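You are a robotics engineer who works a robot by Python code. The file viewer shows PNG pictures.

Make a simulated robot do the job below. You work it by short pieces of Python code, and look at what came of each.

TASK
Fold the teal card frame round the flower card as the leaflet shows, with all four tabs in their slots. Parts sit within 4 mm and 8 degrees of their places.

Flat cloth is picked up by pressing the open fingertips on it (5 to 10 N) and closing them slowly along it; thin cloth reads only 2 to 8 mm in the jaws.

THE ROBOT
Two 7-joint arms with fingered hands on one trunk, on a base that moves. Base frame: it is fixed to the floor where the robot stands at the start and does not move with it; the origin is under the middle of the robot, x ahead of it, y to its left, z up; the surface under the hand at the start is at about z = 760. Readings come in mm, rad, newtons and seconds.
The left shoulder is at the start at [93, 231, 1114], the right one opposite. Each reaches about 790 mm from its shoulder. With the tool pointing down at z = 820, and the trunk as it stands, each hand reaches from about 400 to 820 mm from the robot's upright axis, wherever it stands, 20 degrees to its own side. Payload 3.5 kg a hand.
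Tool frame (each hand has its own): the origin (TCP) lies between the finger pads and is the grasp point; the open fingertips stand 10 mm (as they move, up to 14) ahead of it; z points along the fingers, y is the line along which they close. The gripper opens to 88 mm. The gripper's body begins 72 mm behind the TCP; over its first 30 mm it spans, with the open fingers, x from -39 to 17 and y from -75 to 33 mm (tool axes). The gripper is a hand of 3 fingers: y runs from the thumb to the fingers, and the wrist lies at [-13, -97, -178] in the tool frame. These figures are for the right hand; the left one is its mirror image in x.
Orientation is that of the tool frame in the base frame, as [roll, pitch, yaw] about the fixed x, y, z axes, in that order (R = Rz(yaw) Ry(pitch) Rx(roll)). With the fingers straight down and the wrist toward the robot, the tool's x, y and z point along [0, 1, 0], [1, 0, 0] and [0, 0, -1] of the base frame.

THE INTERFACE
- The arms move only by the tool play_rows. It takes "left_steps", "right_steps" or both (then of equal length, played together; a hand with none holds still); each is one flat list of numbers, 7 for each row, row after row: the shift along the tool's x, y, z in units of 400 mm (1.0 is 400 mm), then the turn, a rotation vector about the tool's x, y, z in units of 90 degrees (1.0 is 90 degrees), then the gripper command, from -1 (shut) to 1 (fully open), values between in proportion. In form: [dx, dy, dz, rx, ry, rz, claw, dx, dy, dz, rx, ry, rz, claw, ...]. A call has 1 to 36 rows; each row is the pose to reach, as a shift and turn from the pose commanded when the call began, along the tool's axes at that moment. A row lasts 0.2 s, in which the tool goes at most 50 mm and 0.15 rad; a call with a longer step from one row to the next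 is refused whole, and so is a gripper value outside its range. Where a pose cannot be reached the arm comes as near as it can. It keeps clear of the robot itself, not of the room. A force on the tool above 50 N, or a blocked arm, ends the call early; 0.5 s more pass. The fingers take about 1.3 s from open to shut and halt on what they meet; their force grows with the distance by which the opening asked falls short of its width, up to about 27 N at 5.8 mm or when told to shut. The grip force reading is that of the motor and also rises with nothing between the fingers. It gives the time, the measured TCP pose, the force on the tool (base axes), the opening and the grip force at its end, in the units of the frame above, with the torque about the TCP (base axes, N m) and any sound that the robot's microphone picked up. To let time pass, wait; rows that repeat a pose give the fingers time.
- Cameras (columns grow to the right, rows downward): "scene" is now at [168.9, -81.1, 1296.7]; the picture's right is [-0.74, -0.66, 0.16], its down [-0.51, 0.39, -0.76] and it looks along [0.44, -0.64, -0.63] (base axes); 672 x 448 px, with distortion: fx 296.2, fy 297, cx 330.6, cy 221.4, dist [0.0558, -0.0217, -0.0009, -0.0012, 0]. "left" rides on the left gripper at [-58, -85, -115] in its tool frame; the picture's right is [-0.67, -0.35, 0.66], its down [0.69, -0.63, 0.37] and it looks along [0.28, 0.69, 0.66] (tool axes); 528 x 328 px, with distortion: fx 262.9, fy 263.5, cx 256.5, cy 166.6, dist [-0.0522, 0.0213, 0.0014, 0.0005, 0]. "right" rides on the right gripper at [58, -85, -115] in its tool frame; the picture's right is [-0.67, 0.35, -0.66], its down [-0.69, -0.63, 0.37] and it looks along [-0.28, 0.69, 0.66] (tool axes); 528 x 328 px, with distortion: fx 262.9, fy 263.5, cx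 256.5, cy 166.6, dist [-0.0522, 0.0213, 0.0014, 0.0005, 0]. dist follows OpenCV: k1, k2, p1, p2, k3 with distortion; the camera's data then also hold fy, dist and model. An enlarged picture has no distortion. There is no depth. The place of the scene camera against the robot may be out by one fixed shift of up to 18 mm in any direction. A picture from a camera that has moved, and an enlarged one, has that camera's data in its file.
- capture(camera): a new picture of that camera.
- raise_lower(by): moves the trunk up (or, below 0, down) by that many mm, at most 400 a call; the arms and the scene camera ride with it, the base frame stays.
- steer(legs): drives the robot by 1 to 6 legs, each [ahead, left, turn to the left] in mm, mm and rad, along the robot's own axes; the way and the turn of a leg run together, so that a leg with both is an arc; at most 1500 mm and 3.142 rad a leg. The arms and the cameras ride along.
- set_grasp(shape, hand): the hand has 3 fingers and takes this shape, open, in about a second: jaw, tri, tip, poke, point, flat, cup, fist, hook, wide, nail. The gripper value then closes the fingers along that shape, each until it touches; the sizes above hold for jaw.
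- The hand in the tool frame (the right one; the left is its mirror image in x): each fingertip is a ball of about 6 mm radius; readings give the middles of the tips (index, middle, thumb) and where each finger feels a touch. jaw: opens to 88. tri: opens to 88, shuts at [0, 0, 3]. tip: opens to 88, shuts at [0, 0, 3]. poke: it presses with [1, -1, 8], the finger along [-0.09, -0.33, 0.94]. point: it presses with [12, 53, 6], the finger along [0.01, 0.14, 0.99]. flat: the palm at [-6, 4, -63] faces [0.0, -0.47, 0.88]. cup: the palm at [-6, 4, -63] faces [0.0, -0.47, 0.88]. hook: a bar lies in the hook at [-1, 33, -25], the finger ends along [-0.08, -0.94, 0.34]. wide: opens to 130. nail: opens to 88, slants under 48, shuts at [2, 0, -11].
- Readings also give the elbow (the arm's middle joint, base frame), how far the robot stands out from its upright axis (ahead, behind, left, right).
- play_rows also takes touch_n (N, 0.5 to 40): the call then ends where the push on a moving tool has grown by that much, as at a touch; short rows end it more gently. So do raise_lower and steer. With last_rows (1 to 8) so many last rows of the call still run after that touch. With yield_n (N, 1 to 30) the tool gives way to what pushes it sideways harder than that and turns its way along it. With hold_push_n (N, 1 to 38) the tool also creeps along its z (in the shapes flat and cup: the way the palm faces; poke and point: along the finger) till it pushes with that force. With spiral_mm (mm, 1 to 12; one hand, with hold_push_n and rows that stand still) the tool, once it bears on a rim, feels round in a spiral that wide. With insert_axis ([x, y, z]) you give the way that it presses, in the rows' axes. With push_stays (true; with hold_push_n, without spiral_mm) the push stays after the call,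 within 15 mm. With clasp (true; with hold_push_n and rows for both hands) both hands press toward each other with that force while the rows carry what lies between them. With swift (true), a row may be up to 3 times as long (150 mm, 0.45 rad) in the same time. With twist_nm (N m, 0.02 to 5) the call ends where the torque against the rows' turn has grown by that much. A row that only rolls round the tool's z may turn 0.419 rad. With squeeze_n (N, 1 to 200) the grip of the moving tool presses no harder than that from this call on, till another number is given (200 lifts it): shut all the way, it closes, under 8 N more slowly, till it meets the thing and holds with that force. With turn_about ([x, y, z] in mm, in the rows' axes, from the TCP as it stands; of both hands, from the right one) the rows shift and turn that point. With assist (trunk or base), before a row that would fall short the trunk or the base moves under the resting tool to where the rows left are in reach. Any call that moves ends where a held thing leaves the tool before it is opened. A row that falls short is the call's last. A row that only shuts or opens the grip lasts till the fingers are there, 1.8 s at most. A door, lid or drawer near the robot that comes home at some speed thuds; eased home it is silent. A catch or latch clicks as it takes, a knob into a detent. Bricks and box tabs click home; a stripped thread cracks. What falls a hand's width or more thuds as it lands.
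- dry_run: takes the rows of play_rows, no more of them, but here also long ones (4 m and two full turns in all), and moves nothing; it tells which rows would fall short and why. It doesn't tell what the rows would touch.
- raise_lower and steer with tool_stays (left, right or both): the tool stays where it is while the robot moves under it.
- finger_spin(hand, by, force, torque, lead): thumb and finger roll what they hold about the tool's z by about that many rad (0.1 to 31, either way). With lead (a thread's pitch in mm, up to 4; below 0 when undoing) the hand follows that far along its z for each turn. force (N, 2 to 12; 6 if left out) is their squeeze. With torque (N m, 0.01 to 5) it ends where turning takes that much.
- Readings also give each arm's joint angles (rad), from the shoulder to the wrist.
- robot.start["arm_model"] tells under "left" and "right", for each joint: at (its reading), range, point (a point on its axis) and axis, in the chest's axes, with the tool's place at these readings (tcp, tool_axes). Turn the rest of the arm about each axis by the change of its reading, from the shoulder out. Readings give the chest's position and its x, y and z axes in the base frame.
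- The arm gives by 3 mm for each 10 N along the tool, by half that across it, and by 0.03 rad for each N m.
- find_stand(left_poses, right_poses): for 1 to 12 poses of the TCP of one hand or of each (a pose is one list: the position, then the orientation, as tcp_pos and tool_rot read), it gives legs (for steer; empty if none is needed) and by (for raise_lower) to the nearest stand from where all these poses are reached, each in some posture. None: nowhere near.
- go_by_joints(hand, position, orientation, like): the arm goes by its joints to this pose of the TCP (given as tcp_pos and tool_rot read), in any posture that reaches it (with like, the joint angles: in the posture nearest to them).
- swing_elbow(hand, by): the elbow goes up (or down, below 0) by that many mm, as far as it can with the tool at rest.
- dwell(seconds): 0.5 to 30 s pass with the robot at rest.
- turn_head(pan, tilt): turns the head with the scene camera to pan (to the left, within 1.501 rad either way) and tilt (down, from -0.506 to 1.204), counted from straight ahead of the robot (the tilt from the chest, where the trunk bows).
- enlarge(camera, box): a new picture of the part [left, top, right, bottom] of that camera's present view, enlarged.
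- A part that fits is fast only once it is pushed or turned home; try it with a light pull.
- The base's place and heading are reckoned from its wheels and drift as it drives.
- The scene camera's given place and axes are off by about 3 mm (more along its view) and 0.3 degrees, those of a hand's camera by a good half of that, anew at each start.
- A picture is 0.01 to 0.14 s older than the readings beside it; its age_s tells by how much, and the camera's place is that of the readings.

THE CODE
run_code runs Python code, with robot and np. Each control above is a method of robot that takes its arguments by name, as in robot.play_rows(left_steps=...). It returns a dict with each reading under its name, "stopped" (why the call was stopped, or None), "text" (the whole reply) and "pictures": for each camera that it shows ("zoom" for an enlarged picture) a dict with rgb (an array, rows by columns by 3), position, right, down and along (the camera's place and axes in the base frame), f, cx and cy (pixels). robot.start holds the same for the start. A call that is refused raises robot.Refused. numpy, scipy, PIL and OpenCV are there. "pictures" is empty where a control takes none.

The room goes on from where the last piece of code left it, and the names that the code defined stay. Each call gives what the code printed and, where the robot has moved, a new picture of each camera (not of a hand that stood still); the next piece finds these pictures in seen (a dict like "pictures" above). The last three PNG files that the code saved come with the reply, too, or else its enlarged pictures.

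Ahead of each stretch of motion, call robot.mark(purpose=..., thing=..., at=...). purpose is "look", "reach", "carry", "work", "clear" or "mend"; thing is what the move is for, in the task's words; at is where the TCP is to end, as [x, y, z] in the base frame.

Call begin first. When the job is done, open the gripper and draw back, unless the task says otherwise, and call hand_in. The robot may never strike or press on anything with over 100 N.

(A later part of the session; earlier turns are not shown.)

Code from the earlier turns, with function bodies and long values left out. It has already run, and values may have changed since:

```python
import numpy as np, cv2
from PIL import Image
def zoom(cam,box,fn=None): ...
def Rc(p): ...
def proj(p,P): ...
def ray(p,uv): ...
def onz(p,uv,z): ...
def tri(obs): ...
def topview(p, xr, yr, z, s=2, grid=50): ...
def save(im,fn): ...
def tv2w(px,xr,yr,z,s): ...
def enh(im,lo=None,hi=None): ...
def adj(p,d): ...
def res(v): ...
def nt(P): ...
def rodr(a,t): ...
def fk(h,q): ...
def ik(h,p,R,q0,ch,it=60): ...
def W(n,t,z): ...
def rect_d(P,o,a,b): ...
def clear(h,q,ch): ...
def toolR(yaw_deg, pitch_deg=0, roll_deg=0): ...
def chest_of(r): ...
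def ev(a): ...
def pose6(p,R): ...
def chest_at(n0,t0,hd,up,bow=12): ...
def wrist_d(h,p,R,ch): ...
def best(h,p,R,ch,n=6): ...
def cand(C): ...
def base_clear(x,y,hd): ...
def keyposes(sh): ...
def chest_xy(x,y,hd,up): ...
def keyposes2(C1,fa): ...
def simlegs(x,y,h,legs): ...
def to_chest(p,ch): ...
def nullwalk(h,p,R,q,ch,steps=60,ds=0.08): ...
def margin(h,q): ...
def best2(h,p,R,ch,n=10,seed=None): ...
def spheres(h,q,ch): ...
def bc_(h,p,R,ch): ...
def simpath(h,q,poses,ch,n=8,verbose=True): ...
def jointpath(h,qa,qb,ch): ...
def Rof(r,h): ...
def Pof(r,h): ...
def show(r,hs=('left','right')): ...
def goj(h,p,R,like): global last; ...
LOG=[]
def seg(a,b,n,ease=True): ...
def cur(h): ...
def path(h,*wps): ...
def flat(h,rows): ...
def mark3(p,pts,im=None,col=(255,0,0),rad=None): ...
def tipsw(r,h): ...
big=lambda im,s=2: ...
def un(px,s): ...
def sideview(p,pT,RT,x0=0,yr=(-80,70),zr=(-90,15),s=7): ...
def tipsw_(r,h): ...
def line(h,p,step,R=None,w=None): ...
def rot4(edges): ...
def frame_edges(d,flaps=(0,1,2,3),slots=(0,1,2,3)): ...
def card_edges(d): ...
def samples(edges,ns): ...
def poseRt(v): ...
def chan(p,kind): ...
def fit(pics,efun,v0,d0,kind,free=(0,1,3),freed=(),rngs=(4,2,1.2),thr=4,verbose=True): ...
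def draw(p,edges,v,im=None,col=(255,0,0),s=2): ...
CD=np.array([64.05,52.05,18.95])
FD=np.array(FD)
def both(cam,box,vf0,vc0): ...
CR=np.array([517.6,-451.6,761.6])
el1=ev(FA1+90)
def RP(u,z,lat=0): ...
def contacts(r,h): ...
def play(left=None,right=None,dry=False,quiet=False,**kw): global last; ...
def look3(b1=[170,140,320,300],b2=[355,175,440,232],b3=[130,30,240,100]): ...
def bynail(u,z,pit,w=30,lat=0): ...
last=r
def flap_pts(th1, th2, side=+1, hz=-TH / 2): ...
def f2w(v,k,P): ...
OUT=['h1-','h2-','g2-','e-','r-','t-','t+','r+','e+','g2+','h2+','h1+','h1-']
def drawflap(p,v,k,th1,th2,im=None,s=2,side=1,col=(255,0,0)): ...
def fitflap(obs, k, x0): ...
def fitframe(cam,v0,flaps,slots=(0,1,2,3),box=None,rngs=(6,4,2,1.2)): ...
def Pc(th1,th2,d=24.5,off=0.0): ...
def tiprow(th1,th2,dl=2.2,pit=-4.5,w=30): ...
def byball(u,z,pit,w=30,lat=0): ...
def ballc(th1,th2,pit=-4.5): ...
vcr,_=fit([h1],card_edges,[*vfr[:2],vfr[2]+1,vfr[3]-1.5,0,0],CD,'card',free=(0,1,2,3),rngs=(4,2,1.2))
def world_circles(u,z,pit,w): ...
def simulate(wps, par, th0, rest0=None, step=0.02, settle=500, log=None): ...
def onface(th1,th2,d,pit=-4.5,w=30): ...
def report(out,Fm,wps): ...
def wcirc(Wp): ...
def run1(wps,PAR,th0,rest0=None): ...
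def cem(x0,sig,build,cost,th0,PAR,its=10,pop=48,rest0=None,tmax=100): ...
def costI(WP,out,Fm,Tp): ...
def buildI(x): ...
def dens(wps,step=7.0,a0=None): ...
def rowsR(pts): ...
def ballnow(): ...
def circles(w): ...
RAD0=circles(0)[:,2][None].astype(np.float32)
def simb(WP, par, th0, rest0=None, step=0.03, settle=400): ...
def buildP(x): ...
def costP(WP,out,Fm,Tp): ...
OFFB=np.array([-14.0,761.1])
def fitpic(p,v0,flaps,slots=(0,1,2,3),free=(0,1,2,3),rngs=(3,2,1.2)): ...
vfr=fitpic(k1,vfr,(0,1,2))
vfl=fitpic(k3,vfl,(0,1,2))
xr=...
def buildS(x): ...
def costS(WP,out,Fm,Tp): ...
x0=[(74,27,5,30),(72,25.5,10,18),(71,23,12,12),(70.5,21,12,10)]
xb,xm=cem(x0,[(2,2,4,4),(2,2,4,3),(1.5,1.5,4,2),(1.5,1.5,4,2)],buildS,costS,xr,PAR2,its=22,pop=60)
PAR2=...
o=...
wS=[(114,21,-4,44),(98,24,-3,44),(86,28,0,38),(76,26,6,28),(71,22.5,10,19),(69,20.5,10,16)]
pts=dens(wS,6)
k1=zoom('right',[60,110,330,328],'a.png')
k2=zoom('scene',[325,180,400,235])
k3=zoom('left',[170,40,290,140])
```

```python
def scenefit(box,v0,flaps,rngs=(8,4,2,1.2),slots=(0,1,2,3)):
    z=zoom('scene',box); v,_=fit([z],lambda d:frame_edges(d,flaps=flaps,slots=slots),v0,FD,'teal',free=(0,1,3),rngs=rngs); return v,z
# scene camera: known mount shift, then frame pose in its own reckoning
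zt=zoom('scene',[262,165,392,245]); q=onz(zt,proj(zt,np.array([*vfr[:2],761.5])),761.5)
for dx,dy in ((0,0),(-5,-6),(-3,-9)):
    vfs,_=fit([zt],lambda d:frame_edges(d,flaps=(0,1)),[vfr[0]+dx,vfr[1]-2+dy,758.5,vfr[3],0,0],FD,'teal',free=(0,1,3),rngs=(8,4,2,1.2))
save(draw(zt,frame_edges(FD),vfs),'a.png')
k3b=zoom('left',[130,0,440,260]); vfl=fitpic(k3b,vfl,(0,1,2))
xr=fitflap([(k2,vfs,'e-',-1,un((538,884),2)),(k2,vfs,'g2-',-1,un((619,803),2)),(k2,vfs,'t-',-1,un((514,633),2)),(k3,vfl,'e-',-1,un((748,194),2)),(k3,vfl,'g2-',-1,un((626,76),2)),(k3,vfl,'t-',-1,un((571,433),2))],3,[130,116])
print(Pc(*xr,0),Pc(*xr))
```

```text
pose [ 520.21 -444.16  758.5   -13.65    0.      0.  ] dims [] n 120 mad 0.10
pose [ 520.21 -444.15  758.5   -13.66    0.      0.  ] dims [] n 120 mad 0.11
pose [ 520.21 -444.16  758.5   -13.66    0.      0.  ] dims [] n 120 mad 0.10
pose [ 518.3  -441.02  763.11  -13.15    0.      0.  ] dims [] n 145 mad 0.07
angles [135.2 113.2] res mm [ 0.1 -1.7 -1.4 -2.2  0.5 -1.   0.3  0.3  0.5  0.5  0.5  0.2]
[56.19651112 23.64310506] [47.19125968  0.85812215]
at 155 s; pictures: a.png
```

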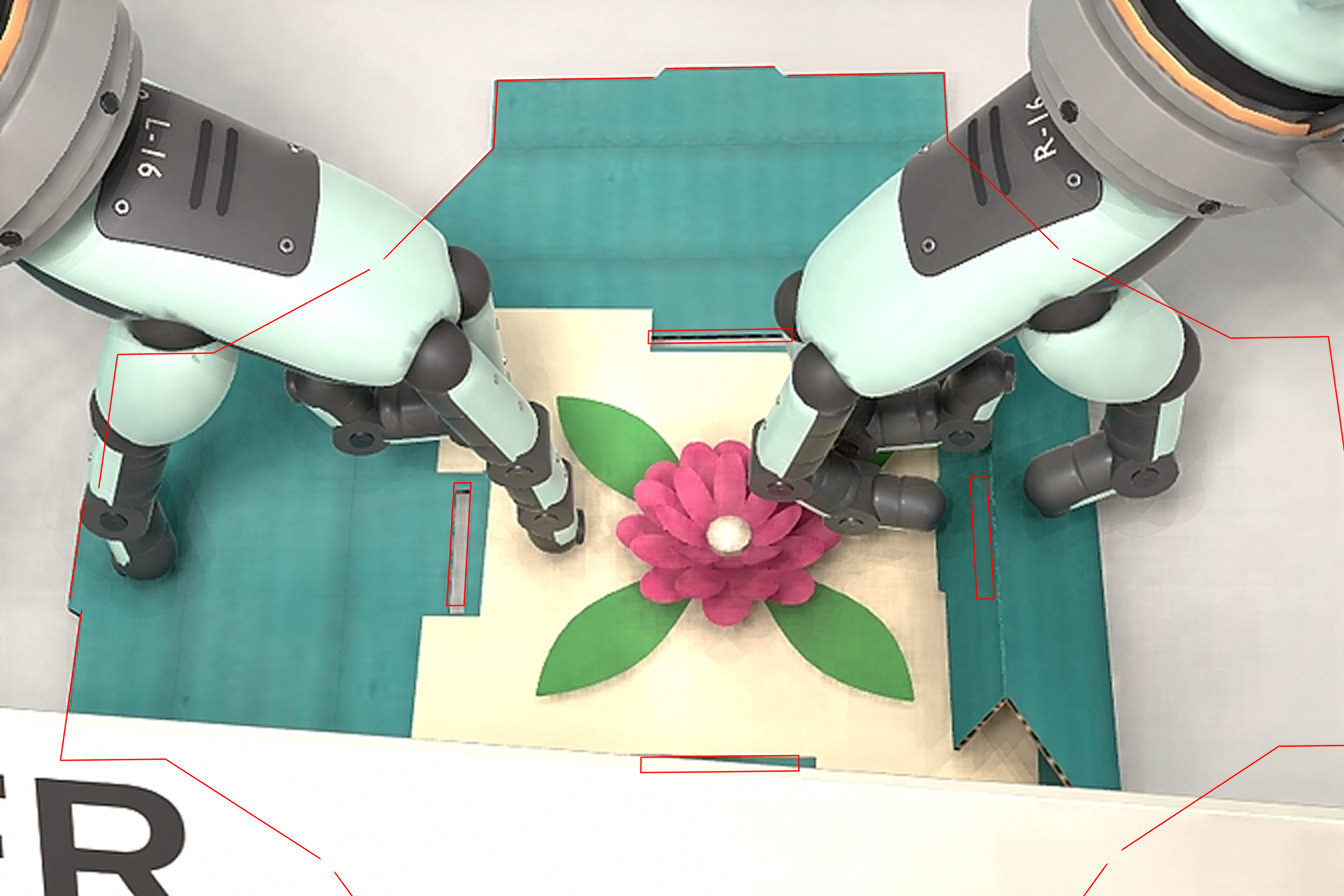

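```python
pts=[(69.5,20,10,12.5),(70,19.6,10,9),(70,19.6,10,9),(70,19.6,10,9)]
r=play(right=rowsR(pts))
k2=zoom('scene',[325,180,400,235]); save(big(k2['rgb']),'b.png'); k3=zoom('left',[170,40,290,140]); save(big(k3['rgb']),'c.png')
```

```text
t 157.9 stopped: None chest [6.9, -324.1, 1117.2]
right [506.6, -497.1, 770.6] yaw 76.9 pitch 10.0 roll -0.2 F [0.2, 0.3, 3.8] w 10.7 g 5.6 tips [[2.0, 11.2, -11.1], [-7.0, -3.2, -43.3], [2.0, -12.7, -11.9]] q [1.76, 0.3, -2.06, 0.92, -0.71, 0.88, 1.63] clear leaf 73
  > left_mean force: [0.34, -0.3, 11.7]
  > left_still pressing with: 12
  > left_touch: [[-3.1, 45.6, 9.0], -, [-1.1, -50.3, 7.2]]
  > right_mean force: [0.55, 0.35, 2.97]
  > right_touch: [[-0.7, 6.2, -6.4], -, [-1.5, -7.3, -6.5]]
  > right joints allow a turn about the tool's z of: [0.698, -0.349]
  > stops so far: 2
at 159 s; pictures: scene, right, b.png, c.png
```

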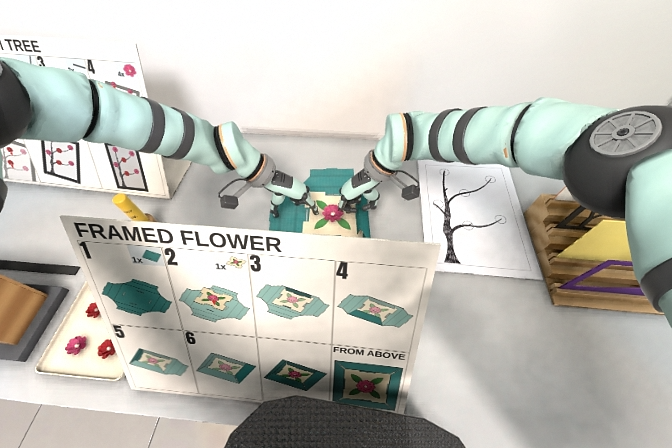

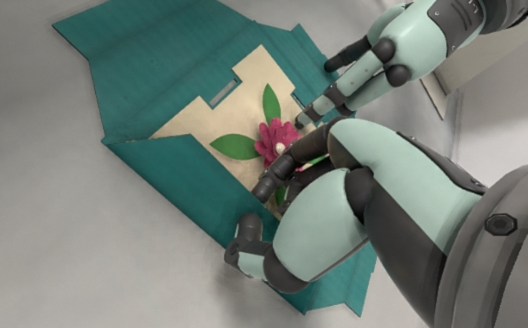

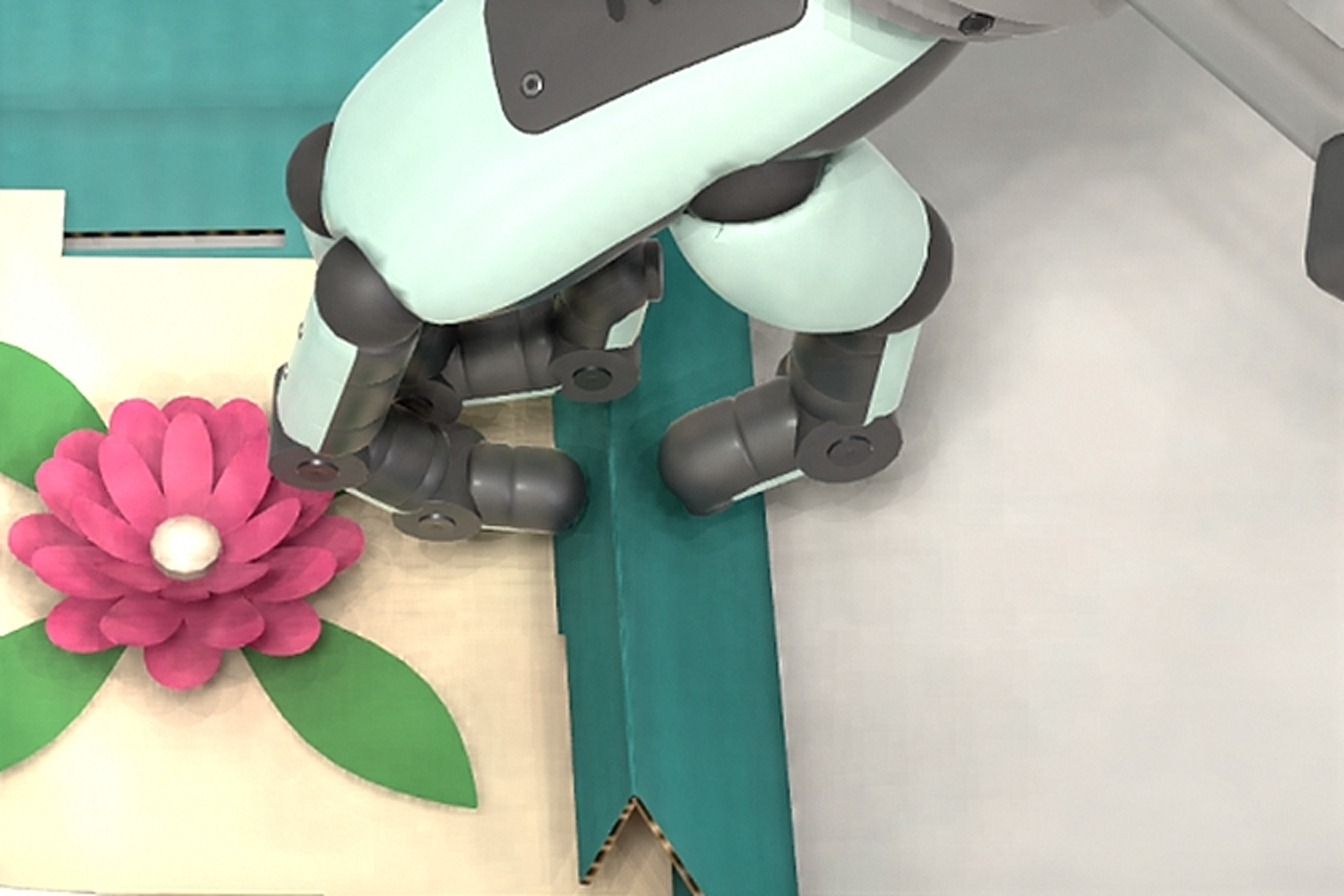

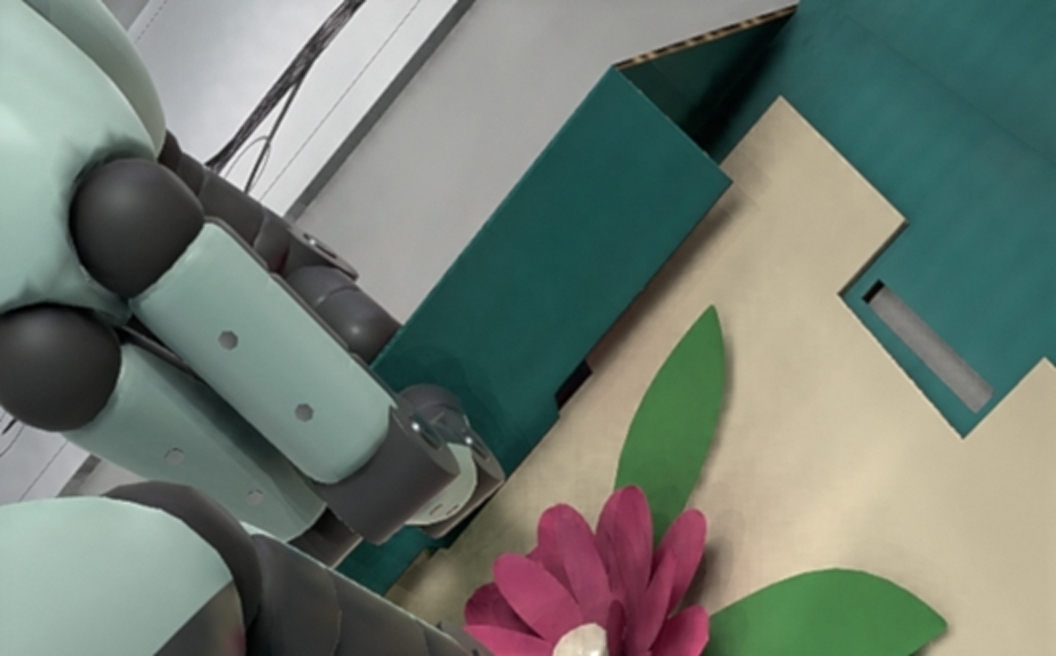

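```python
pts=[(70,19.6,10,5.8)]*3
r=play(right=rowsR(pts),squeeze_n=10)
k2=zoom('scene',[325,180,400,235]); save(big(k2['rgb']),'b.png'); k3=zoom('left',[170,40,290,140]); save(big(k3['rgb']),'c.png')
```

```text
t 162.3 stopped: None chest [7.2, -324.3, 1117.1]
right [506.2, -498.4, 769.0] yaw 76.8 pitch 10.1 roll -0.1 F [1.0, -0.2, 2.4] w 7.1 g 6.5 tips [[2.4, 7.2, -10.5], [-7.1, -3.8, -44.7], [1.5, -10.3, -11.8]] q [1.76, 0.3, -2.06, 0.92, -0.71, 0.88, 1.63] clear leaf 74
  > left_mean force: [0.24, -0.15, 11.39]
  > left_still pressing with: 12
  > left_touch: [[-3.0, 44.7, 8.8], -, [-0.5, -50.0, 6.9]]
  > right_mean force: [0.42, 0.4, 2.45]
  > right_touch: [[2.1, 2.8, -10.2], -, [-1.2, -6.2, -6.4]]
  > right joints allow a turn about the tool's z of: [0.698, -0.349]
  > stops so far: 2
at 164 s; pictures: scene, right, b.png, c.png
```

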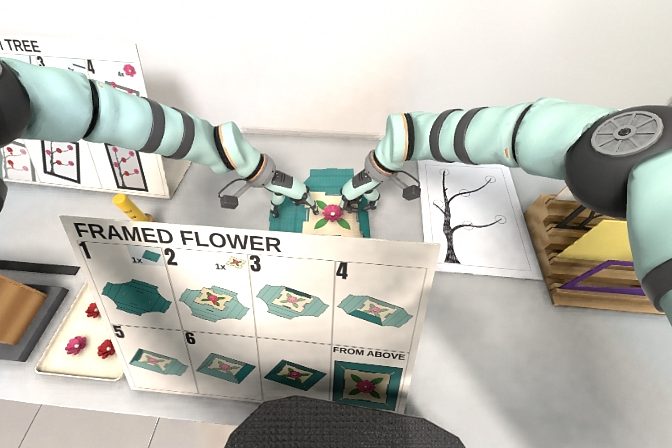

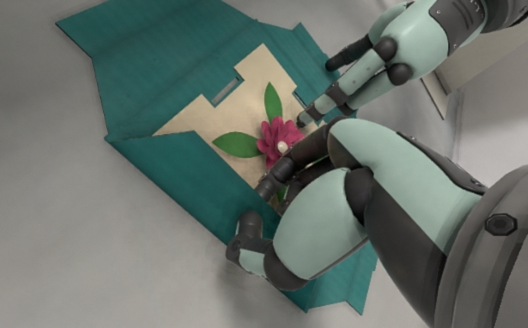

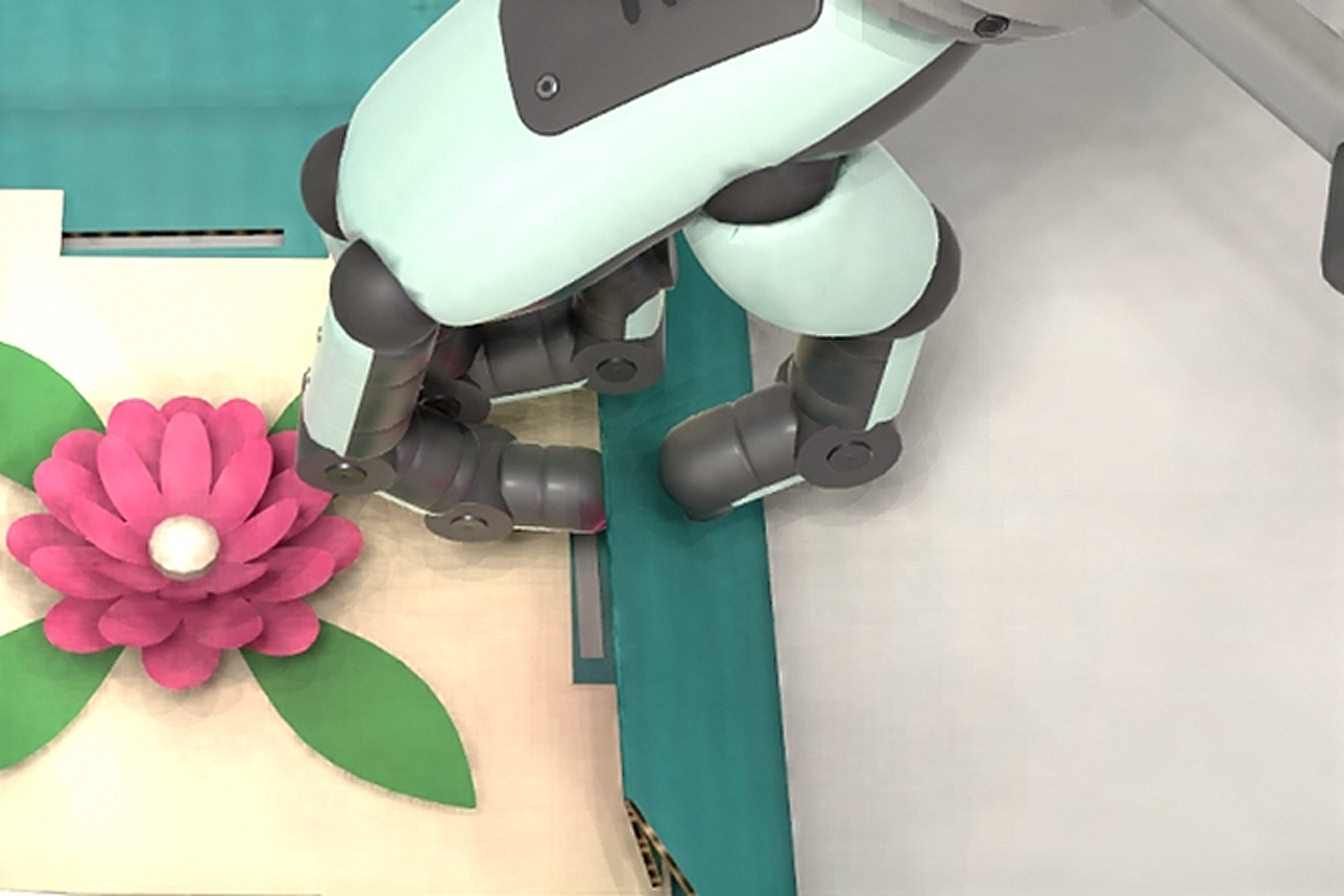

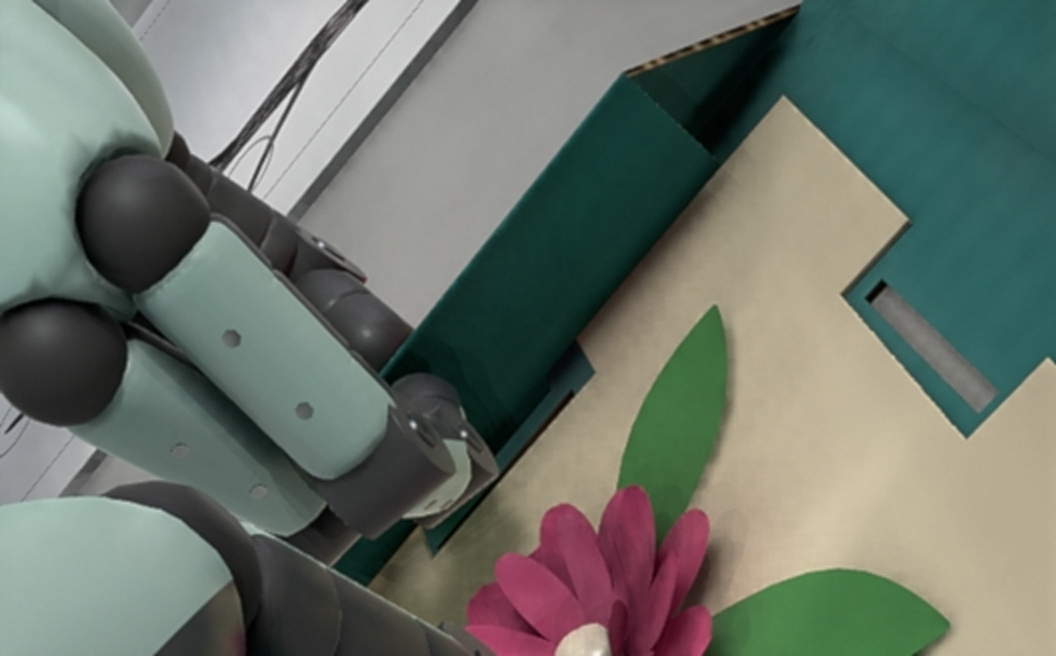

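```python
k3b=zoom('left',[130,0,440,260]); vfl=fitpic(k3b,vfl,(0,1,2))
x2=fitflap([(k3,vfl,'e-',-1,un((716,162),2)),(k3,vfl,'g2-',-1,un((624,73),2)),(k3,vfl,'t-',-1,un((549,387),2))],3,[133,150]); print(Pc(*x2,0),Pc(*x2))
for nm,ob in (('on card',[((748,194),'e-'),((626,76),'g2-'),((571,433),'t-')]),('notch edge',[((733,182),'e-'),((614,67),'g2-'),((558,418),'t-')])):
    x=fitflap([(k3,vfl,n,-1,un(px,2)) for px,n in ob],3,[133,120]); print(nm,Pc(*x,0),Pc(*x))
k5=zoom('left',[205,85,250,128]); save(big(enh(k5['rgb'],0,160)),'a.png')
k6=zoom('scene',[343,210,373,235]); save(big(k6['rgb'],1.5),'b.png')
```

```text
pose [ 518.25 -441.    763.13  -13.15    0.      0.  ] dims [] n 150 mad 0.09
angles [132.5 150.9] res mm [ 0.2 -0.1 -0.   0.  -0.1 -0. ]
[57.32661288 24.72893076] [63.00716718  0.89657244]
angles [134.1 109.5] res mm [ 0.  -0.1  0.  -0.1  0.   0. ]
on card [56.65601281 24.09690358] [45.75104846  2.15762937]
angles [130.  120.1] res mm [ 0.3 -0.2  0.  -0.4  0.4 -0. ]
notch edge [58.43593656 25.70201681] [50.0865463   2.66861319]
at 167 s; pictures: a.png, b.png
```

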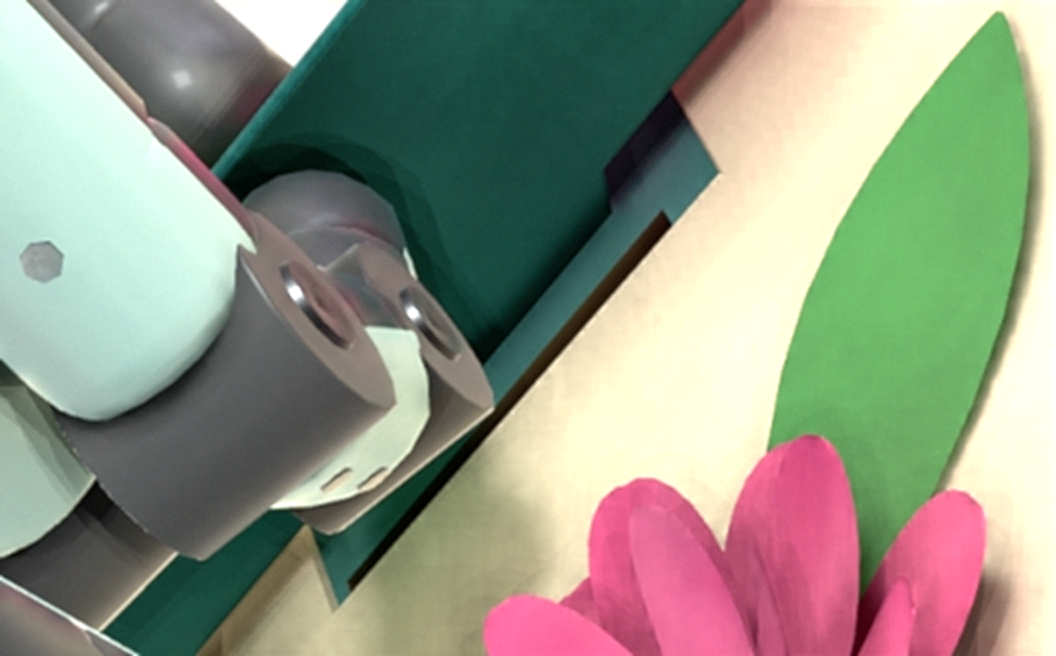

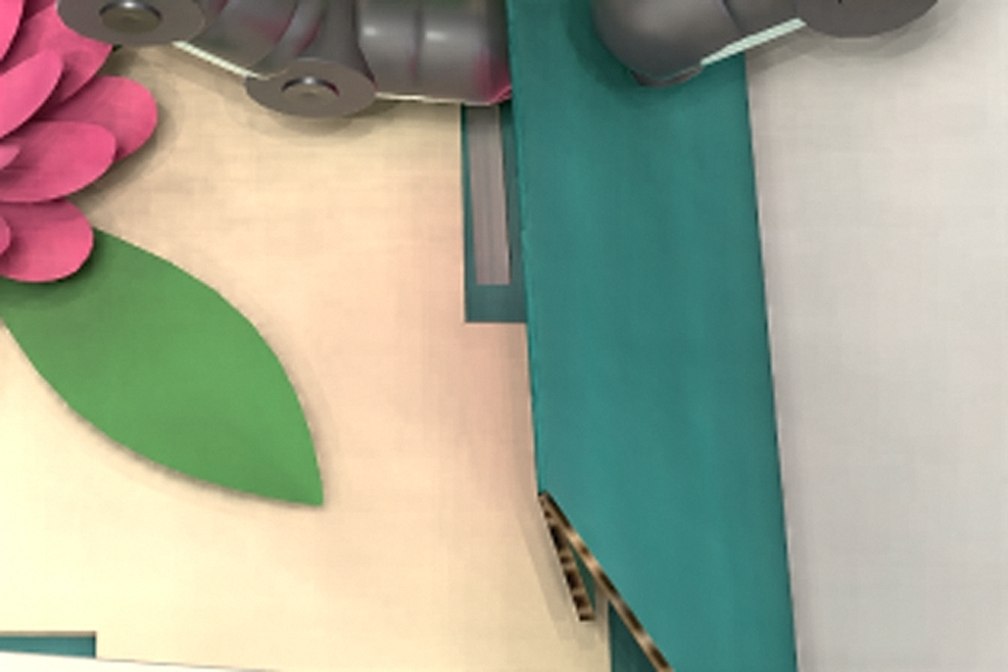

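```python
p,R,w=cur('right')
def shiftR(p,du,dz): return p-du*el1+np.array([0,0,dz])
robot.mark(purpose='mend',thing='tab of the right flap',at=[float(a) for a in shiftR(p,-0.5,1.8)])
rows=[(shiftR(p,0,1.8),R,5.8),(shiftR(p,-0.5,1.8),R,10),(shiftR(p,-0.5,1.8),R,10),(shiftR(p,-0.5,1.8),R,10)]
r=play(right=rows,squeeze_n=10)
k3=zoom('left',[170,40,290,140]); save(big(k3['rgb']),'c.png'); k6=zoom('scene',[330,195,385,235]); save(big(k6['rgb'],1.5),'b.png')
```

```text
t 168.1 stopped: None chest [7.4, -324.5, 1117.1]
right [505.8, -498.8, 770.4] yaw 76.9 pitch 10.1 roll -0.1 F [0.2, -0.1, 1.3] w 8.8 g 0.1 tips [[3.0, 9.3, -11.1], [-7.1, -3.8, -44.7], [1.5, -11.9, -11.8]] q [1.77, 0.3, -2.06, 0.93, -0.71, 0.88, 1.63] clear leaf 75
  > left_mean force: [0.49, -0.09, 11.83]
  > left_still pressing with: 12
  > left_touch: [[-2.9, 43.3, 8.4], -, [-1.5, -50.3, 7.3]]
  > right_mean force: [-0.41, -0.29, 0.51]
  > right_touch: [-, -, [-2.3, -7.4, -4.8]]
  > right joints allow a turn about the tool's z of: [0.698, -0.349]
  > stops so far: 2
at 169 s; pictures: scene, right, c.png, b.png
```

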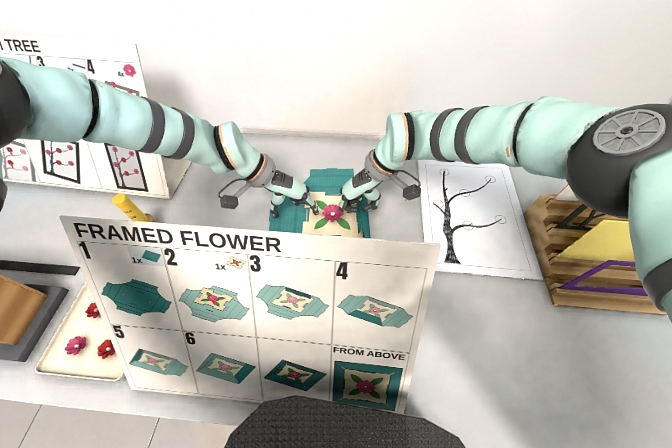

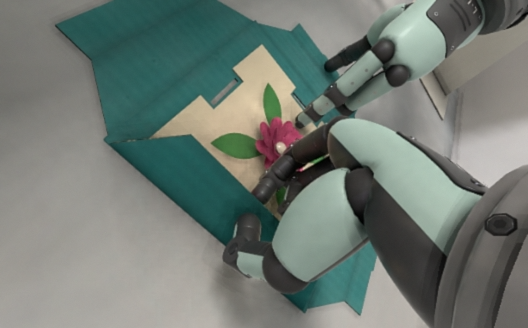

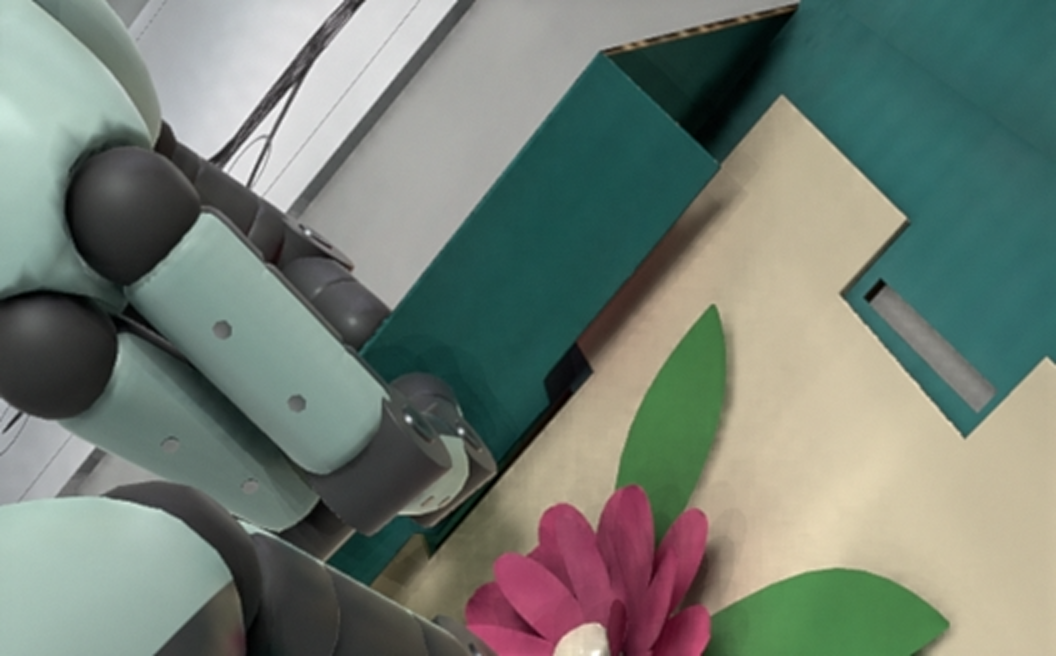

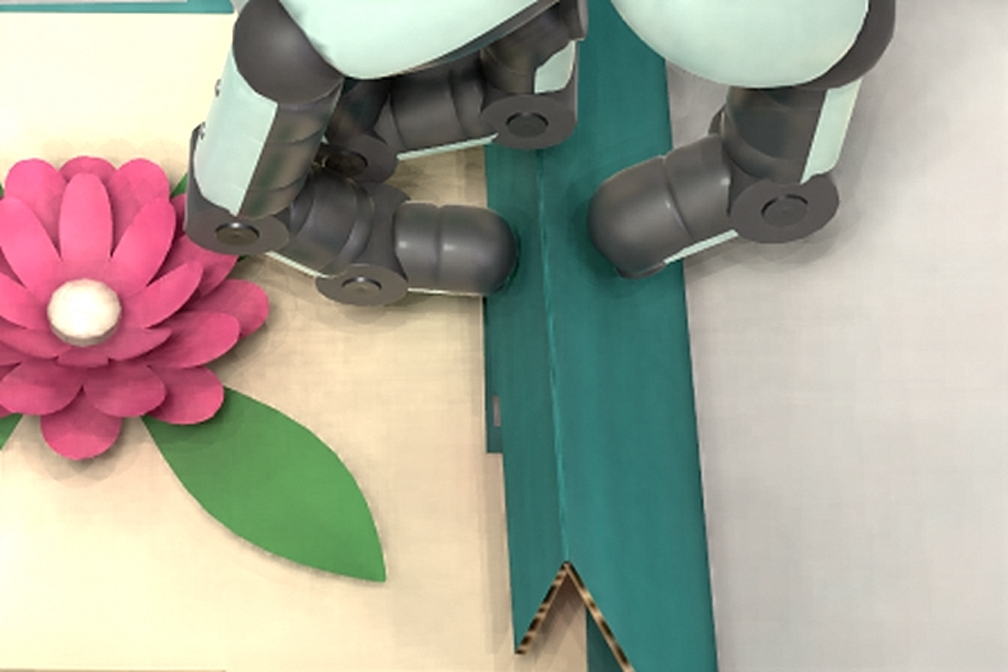

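```python
k3b=zoom('left',[130,0,440,260]); vfl=fitpic(k3b,vfl,(0,1,2))
x2=fitflap([(k3,vfl,'e-',-1,un((721,165),2)),(k3,vfl,'g2-',-1,un((603,51),2)),(k3,vfl,'t-',-1,un((549,402),2))],3,[125,130]); print(Pc(*x2,0),Pc(*x2))
def framecoords(r,h,pt):
    P=Pof(r,h)+Rof(r,h)@np.array(pt); return np.array([-(P-CR)@el1,P[2]])-OFFB
for r_ in LOG[-4:]:
    print([None if t is None else framecoords(r_,'right',t).round(1) for t in r_['right_touch']],[framecoords(r_,'right',t).round(1) for t in (r_['right_fingertips'][0],r_['right_fingertips'][2])])
```

```text
pose [ 518.31 -441.01  763.04  -13.15    0.      0.  ] dims [] n 149 mad 0.09
angles [126.  130.7] res mm [-0.1  0.2 -0.2  0.2 -0.1 -0. ]
[60.26919654 27.13480965] [54.65775003  3.28608499]
[None, None, array([69.4, 13.6])] [array([42.1, 16.1]), array([72.5, 21.3])]
[array([53.6, 14.7]), None, array([66.9, 17.2])] [array([47.8, 18.5]), array([71.2, 23.4])]
[array([57.6, 17.4]), None, array([67.1, 15.3])] [array([53.2, 17. ]), array([70.2, 21.3])]
[None, None, array([69.1, 15.3])] [array([51.5, 18.6]), array([72.3, 23. ])]
at 171 s; pictures: 221_zoom.png
```

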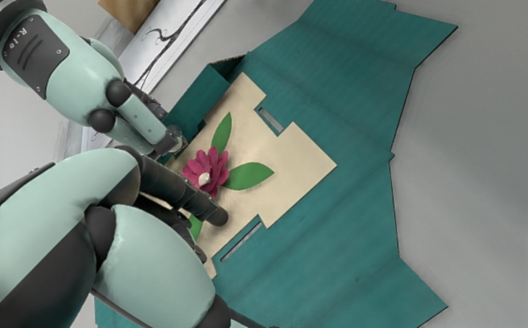

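```python
p,R,w=cur('right')
robot.mark(purpose='work',thing='tab of the right flap into its slot',at=[float(a) for a in shiftR(p,-1.9,-3.2)])
rows=[(shiftR(p,-1.9*s,-3.2*s),R,w) for s in (0.3,0.6,0.85,1,1,1)]
r=play(right=rows)
k3=zoom('left',[170,40,290,140]); save(big(k3['rgb']),'c.png'); k6=zoom('scene',[330,195,385,235]); save(big(k6['rgb'],1.5),'b.png')
```

```text
t 173.3 stopped: None chest [7.2, -324.5, 1117.1]
right [507.5, -497.0, 768.6] yaw 76.9 pitch 10.1 roll -0.2 F [0.8, -1.9, 1.5] w 9.3 g 0.1 tips [[3.0, 9.9, -10.8], [-7.1, -3.8, -44.7], [1.5, -11.9, -11.8]] q [1.76, 0.3, -2.06, 0.92, -0.71, 0.87, 1.63] clear leaf 73
  > left_mean force: [0.43, -0.31, 11.3]
  > left_still pressing with: 12
  > left_touch: [[-3.4, 44.3, 9.8], -, [-2.0, -50.1, 6.3]]
  > right_mean force: [-0.21, -1.01, 2.49]
  > right_touch: [-, -, [-1.4, -7.6, -5.9]]
  > right joints allow a turn about the tool's z of: [0.698, -0.349]
  > heard: click
  > stops so far: 2
at 174 s; pictures: scene, c.png, b.png
```

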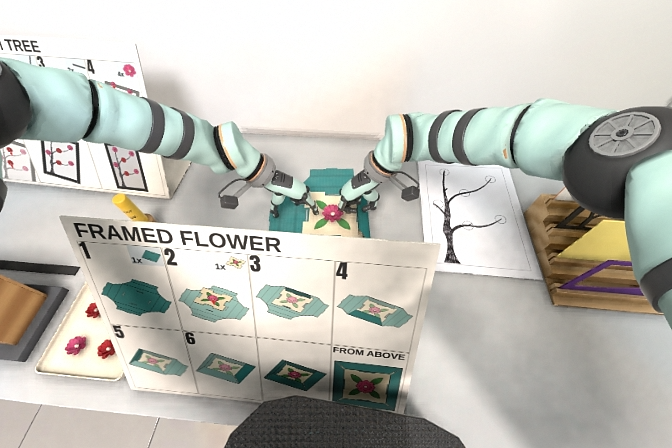

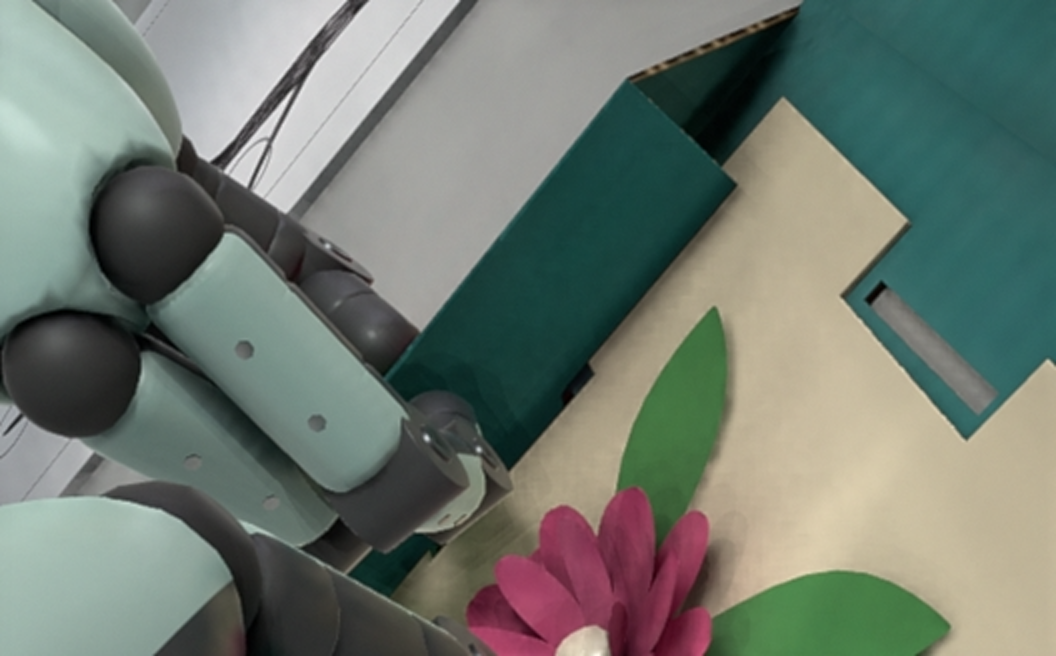

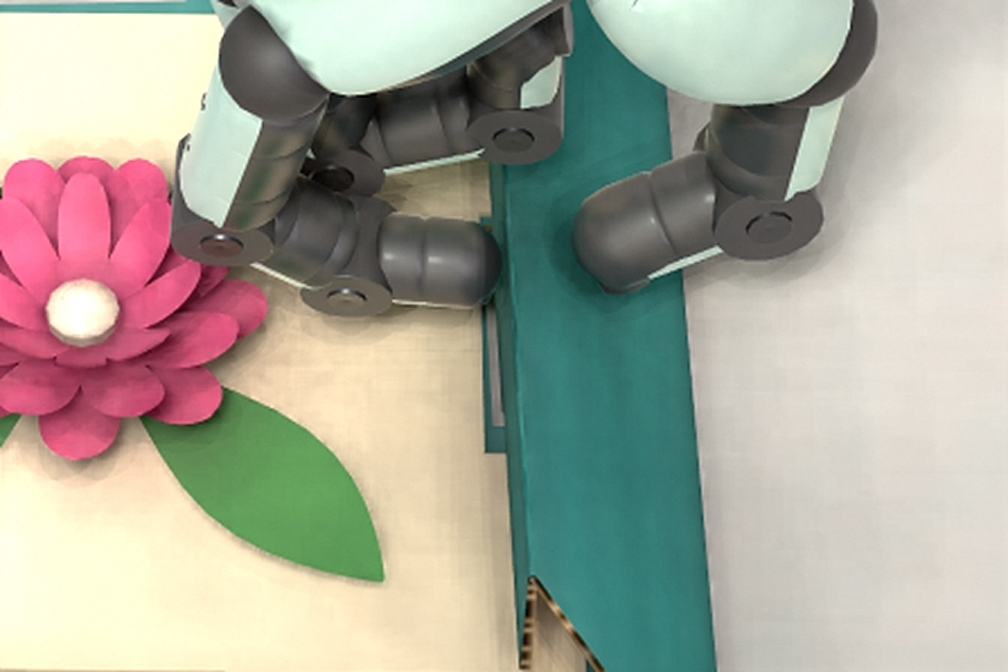

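```python
print(FD,CD,vfr,vfl,vcr)
p=zoom('scene',[290,165,420,255],'s.png')
pl=robot.capture(camera='left')['pictures']['left']; pr=robot.capture(camera='right')['pictures']['right']
Image.fromarray(pl['rgb']).resize((1056,656),Image.LANCZOS).save('l.png'); Image.fromarray(pr['rgb']).resize((1056,656),Image.LANCZOS).save('r.png')
```

```text
[ 80.          76.88912032 113.54163015  53.14573548 135.15467398 138.03837144  13.          55.84927147  16.06698132   1.8271322 ] [64.05 52.05 18.95] [ 519.34878202 -437.4406454   761.11188229  -13.14261785    0.            0.        ] [ 518.31474126 -441.01377943  763.04149983  -13.14936391    0.            0.        ] [ 520.1006738  -437.48355464  761.98636725  -14.78830276    0.            0.        ]
at 177 s; pictures: s.png, l.png, r.png
```

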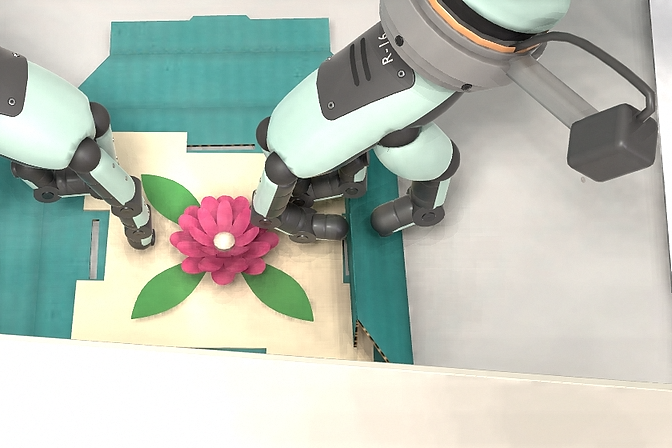

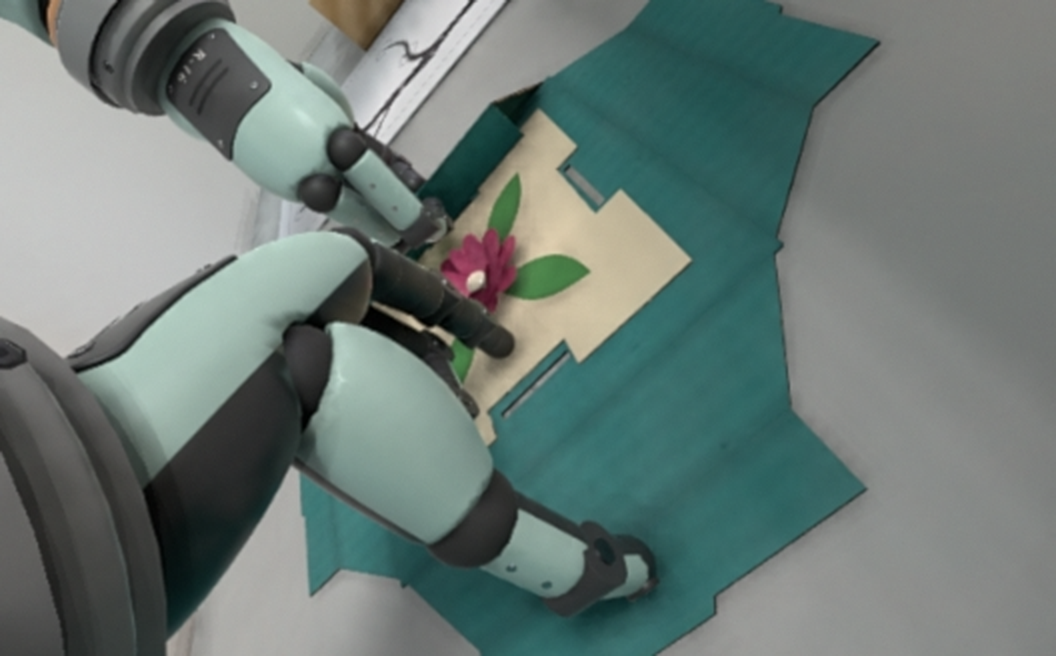

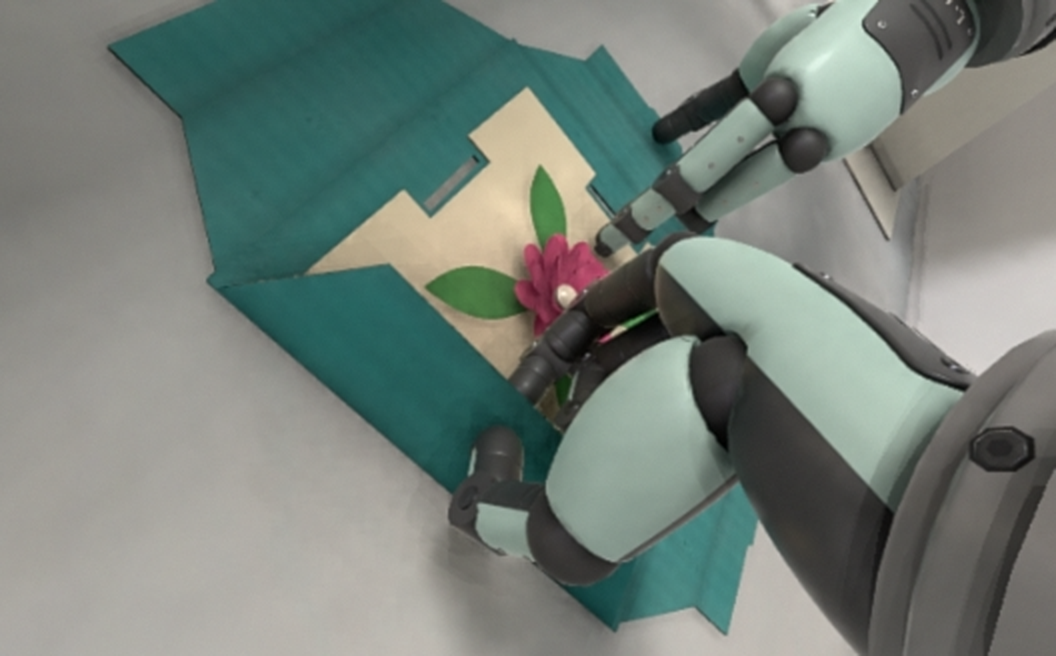

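```python
for i,r in enumerate(LOG):
    if i<len(LOG)-30: continue
    R=Rof(r,'right'); P=Pof(r,'right'); w=r['right_gripper_width']
    nl=P+R@np.array([0,-(w/2+2.5),-4.3]); F=np.array(r['right_contact_force'])
    print(i,r['clock'],'nail u %.1f z %.1f pit %.1f w %.1f'%(-(nl-CR)@el1,nl[2],-np.degrees(np.arcsin(R[2,1])),w),'Fu %.1f Fz %.1f'%(-F@el1,F[2]),'LF',r['left_contact_force'],str(r['stopped'])[:40])
print(last['text'])
print(OUT)
```

```text
4 37.2 nail u 162.1 z 806.5 pit -0.2 w 40.1 Fu 0.2 Fz 0.2 LF [-0.4, -0.7, 0.6] None
5 39.4 nail u 162.0 z 806.6 pit -0.1 w 40.1 Fu -0.9 Fz 0.2 LF [0.9, -0.7, 1.0] stopped in row 8 (left hand): the force 
6 41.3 nail u 162.0 z 806.8 pit -0.1 w 40.1 Fu 0.0 Fz 0.2 LF [0.3, 1.9, 6.0] None
7 44.5 nail u 162.5 z 806.8 pit -0.2 w 40.1 Fu -0.1 Fz -0.5 LF [1.2, 0.5, 4.7] None
8 47.9 nail u 25.7 z 775.5 pit -0.3 w 39.7 Fu 0.3 Fz 0.2 LF [-0.8, 0.2, 0.0] None
9 49.3 nail u 21.8 z 763.3 pit 1.2 w 39.6 Fu -0.2 Fz 1.2 LF [-0.4, 0.2, -0.2] None
10 51.3 nail u 24.4 z 781.3 pit 1.2 w 47.5 Fu 0.4 Fz -0.4 LF [0.7, 0.5, 0.1] None
11 54.2 nail u 144.9 z 767.9 pit -5.8 w 29.1 Fu -0.7 Fz -0.8 LF [-0.5, -0.6, 0.7] None
12 55.8 nail u 145.1 z 767.8 pit -5.8 w 29.1 Fu -0.6 Fz -0.1 LF [1.4, -0.5, 1.5] stopped in row 5 (left hand): the force 
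13 57.1 nail u 144.7 z 768.0 pit -5.8 w 29.1 Fu -0.0 Fz 0.0 LF [-0.2, 2.2, 6.4] None
14 59.3 nail u 147.4 z 760.1 pit -5.8 w 30.2 Fu 0.1 Fz 0.2 LF [-0.5, -2.8, 9.3] stopped in row 8 (right hand): the force
15 62.6 nail u 132.9 z 760.4 pit -5.8 w 30.1 Fu 0.5 Fz 1.8 LF [-0.6, -0.1, 6.4] None
16 72.5 nail u 127.2 z 774.9 pit -2.1 w 30.8 Fu 3.5 Fz 0.0 LF [-0.4, 0.2, 8.1] None
17 81.5 nail u 95.2 z 803.3 pit -2.1 w 29.6 Fu 0.5 Fz -0.4 LF [-0.7, 0.4, 6.7] None
18 89.6 nail u 95.4 z 803.2 pit -2.1 w 29.6 Fu -0.7 Fz 0.0 LF [-0.2, 0.1, 10.2] None
19 91.7 nail u 133.8 z 762.6 pit -2.6 w 29.6 Fu -0.6 Fz 0.1 LF [-0.4, 2.0, 11.9] None
20 93.5 nail u 133.9 z 760.2 pit -2.6 w 29.9 Fu 0.2 Fz 2.3 LF [-1.1, 1.0, 11.3] stopped in row 6 (right hand): the force
21 98.3 nail u 127.0 z 760.6 pit -4.2 w 30.0 Fu 2.6 Fz 0.5 LF [-0.1, 0.0, 11.6] stopped in row 10 (right hand): the forc
22 102.1 nail u 125.7 z 767.7 pit -4.2 w 29.8 Fu 4.1 Fz 1.3 LF [-0.1, -0.5, 13.9] None
23 103.7 nail u 122.0 z 774.9 pit -4.2 w 29.8 Fu 5.4 Fz 1.3 LF [0.4, 1.3, 11.9] None
24 105.3 nail u 113.4 z 780.0 pit -4.1 w 29.3 Fu 2.7 Fz 4.2 LF [0.0, 1.6, 12.0] None
25 115.2 nail u 64.8 z 805.2 pit -4.2 w 29.3 Fu 0.2 Fz 0.5 LF [-1.0, -0.4, 11.6] None
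26 127.7 nail u 60.9 z 803.1 pit 0.1 w 29.8 Fu 1.1 Fz 0.8 LF [1.1, 0.0, 10.8] None
27 135.6 nail u 68.5 z 782.2 pit 12.0 w 29.8 Fu 0.1 Fz 1.5 LF [-0.4, -0.4, 11.0] None
28 142.5 nail u 96.1 z 775.6 pit -4.1 w 43.3 Fu -0.2 Fz 0.3 LF [-0.1, 0.6, 11.8] None
29 149.5 nail u 53.7 z 775.5 pit 10.1 w 18.1 Fu 1.3 Fz 0.2 LF [0.0, 0.5, 11.1] None
30 157.9 nail u 53.8 z 776.2 pit 10.0 w 10.7 Fu -0.3 Fz 3.8 LF [0.3, -1.8, 10.6] None
31 162.3 nail u 53.4 z 774.3 pit 10.1 w 7.1 Fu -0.0 Fz 2.4 LF [-0.2, -0.6, 11.2] None
32 168.1 nail u 54.7 z 775.8 pit 10.1 w 8.8 Fu 0.1 Fz 1.3 LF [0.5, -0.8, 11.7] None
33 173.3 nail u 52.8 z 774.1 pit 10.1 w 9.3 Fu 1.7 Fz 1.5 LF [0.3, -0.2, 11.1] None
clock: 173.3
left_tcp_pos: [537.4, -363.8, 770.4]
left_tool_rot: [3.112, -0.006, -0.227]
left_contact_force: [0.3, -0.2, 11.1]
left_mean force: [0.43, -0.31, 11.3]
left_still pressing with: 12
left_ft_torque: [0.02, 0.05, -0.03]
left_gripper_width: 71.2
left_grasp_force: 0.0
left_shape: nail
left_fingertips: [[-0.3, 39.6, 4.1], [7.4, -2.9, -39.5], [-4.4, -45.9, 0.9]]
left_touch: [[-3.4, 44.3, 9.8], -, [-2.0, -50.1, 6.3]]
left_joint angles: [1.723, 0.913, -2.171, 1.452, -0.229, 0.541, 1.304]
left_elbow: [450.0, -101.6, 1153.2]
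right_tcp_pos: [507.5, -497.0, 768.6]
right_tool_rot: [-2.965, 0.003, 2.914]
right_contact_force: [0.8, -1.9, 1.5]
right_mean force: [-0.21, -1.01, 2.49]
right_ft_torque: [0.0, -0.03, 0.01]
right_gripper_width: 9.3
right_grasp_force: 0.1
right_shape: nail
right_fingertips: [[3.0, 9.9, -10.8], [-7.1, -3.8, -44.7], [1.5, -11.9, -11.8]]
right_touch: [-, -, [-1.4, -7.6, -5.9]]
right_joint angles: [1.761, 0.297, -2.059, 0.922, -0.707, 0.874, 1.63]
right_elbow: [268.8, -640.4, 1110.0]
right joints allow a turn about the tool's z of: [0.698, -0.349]
trunk travel left (down, up): [-195.0, 259.0]
robot x, y, heading: [-18.7, -316.8, -0.385]
stands out: [630.0, 260.0, 451.0, 302.0]
chest position: [7.2, -324.5, 1117.1]
chest axes: [[0.9125, -0.3675, -0.1796], [0.3735, 0.9276, -0.0003], [0.1667, -0.0668, 0.9837]]
head pan, tilt: [0.15, 0.801]
heard: click
stops so far: 2
['h1-', 'h2-', 'g2-', 'e-', 'r-', 't-', 't+', 'r+', 'e+', 'g2+', 'h2+', 'h1+', 'h1-']
at 177 s; pictures: none, as the robot has not moved
```

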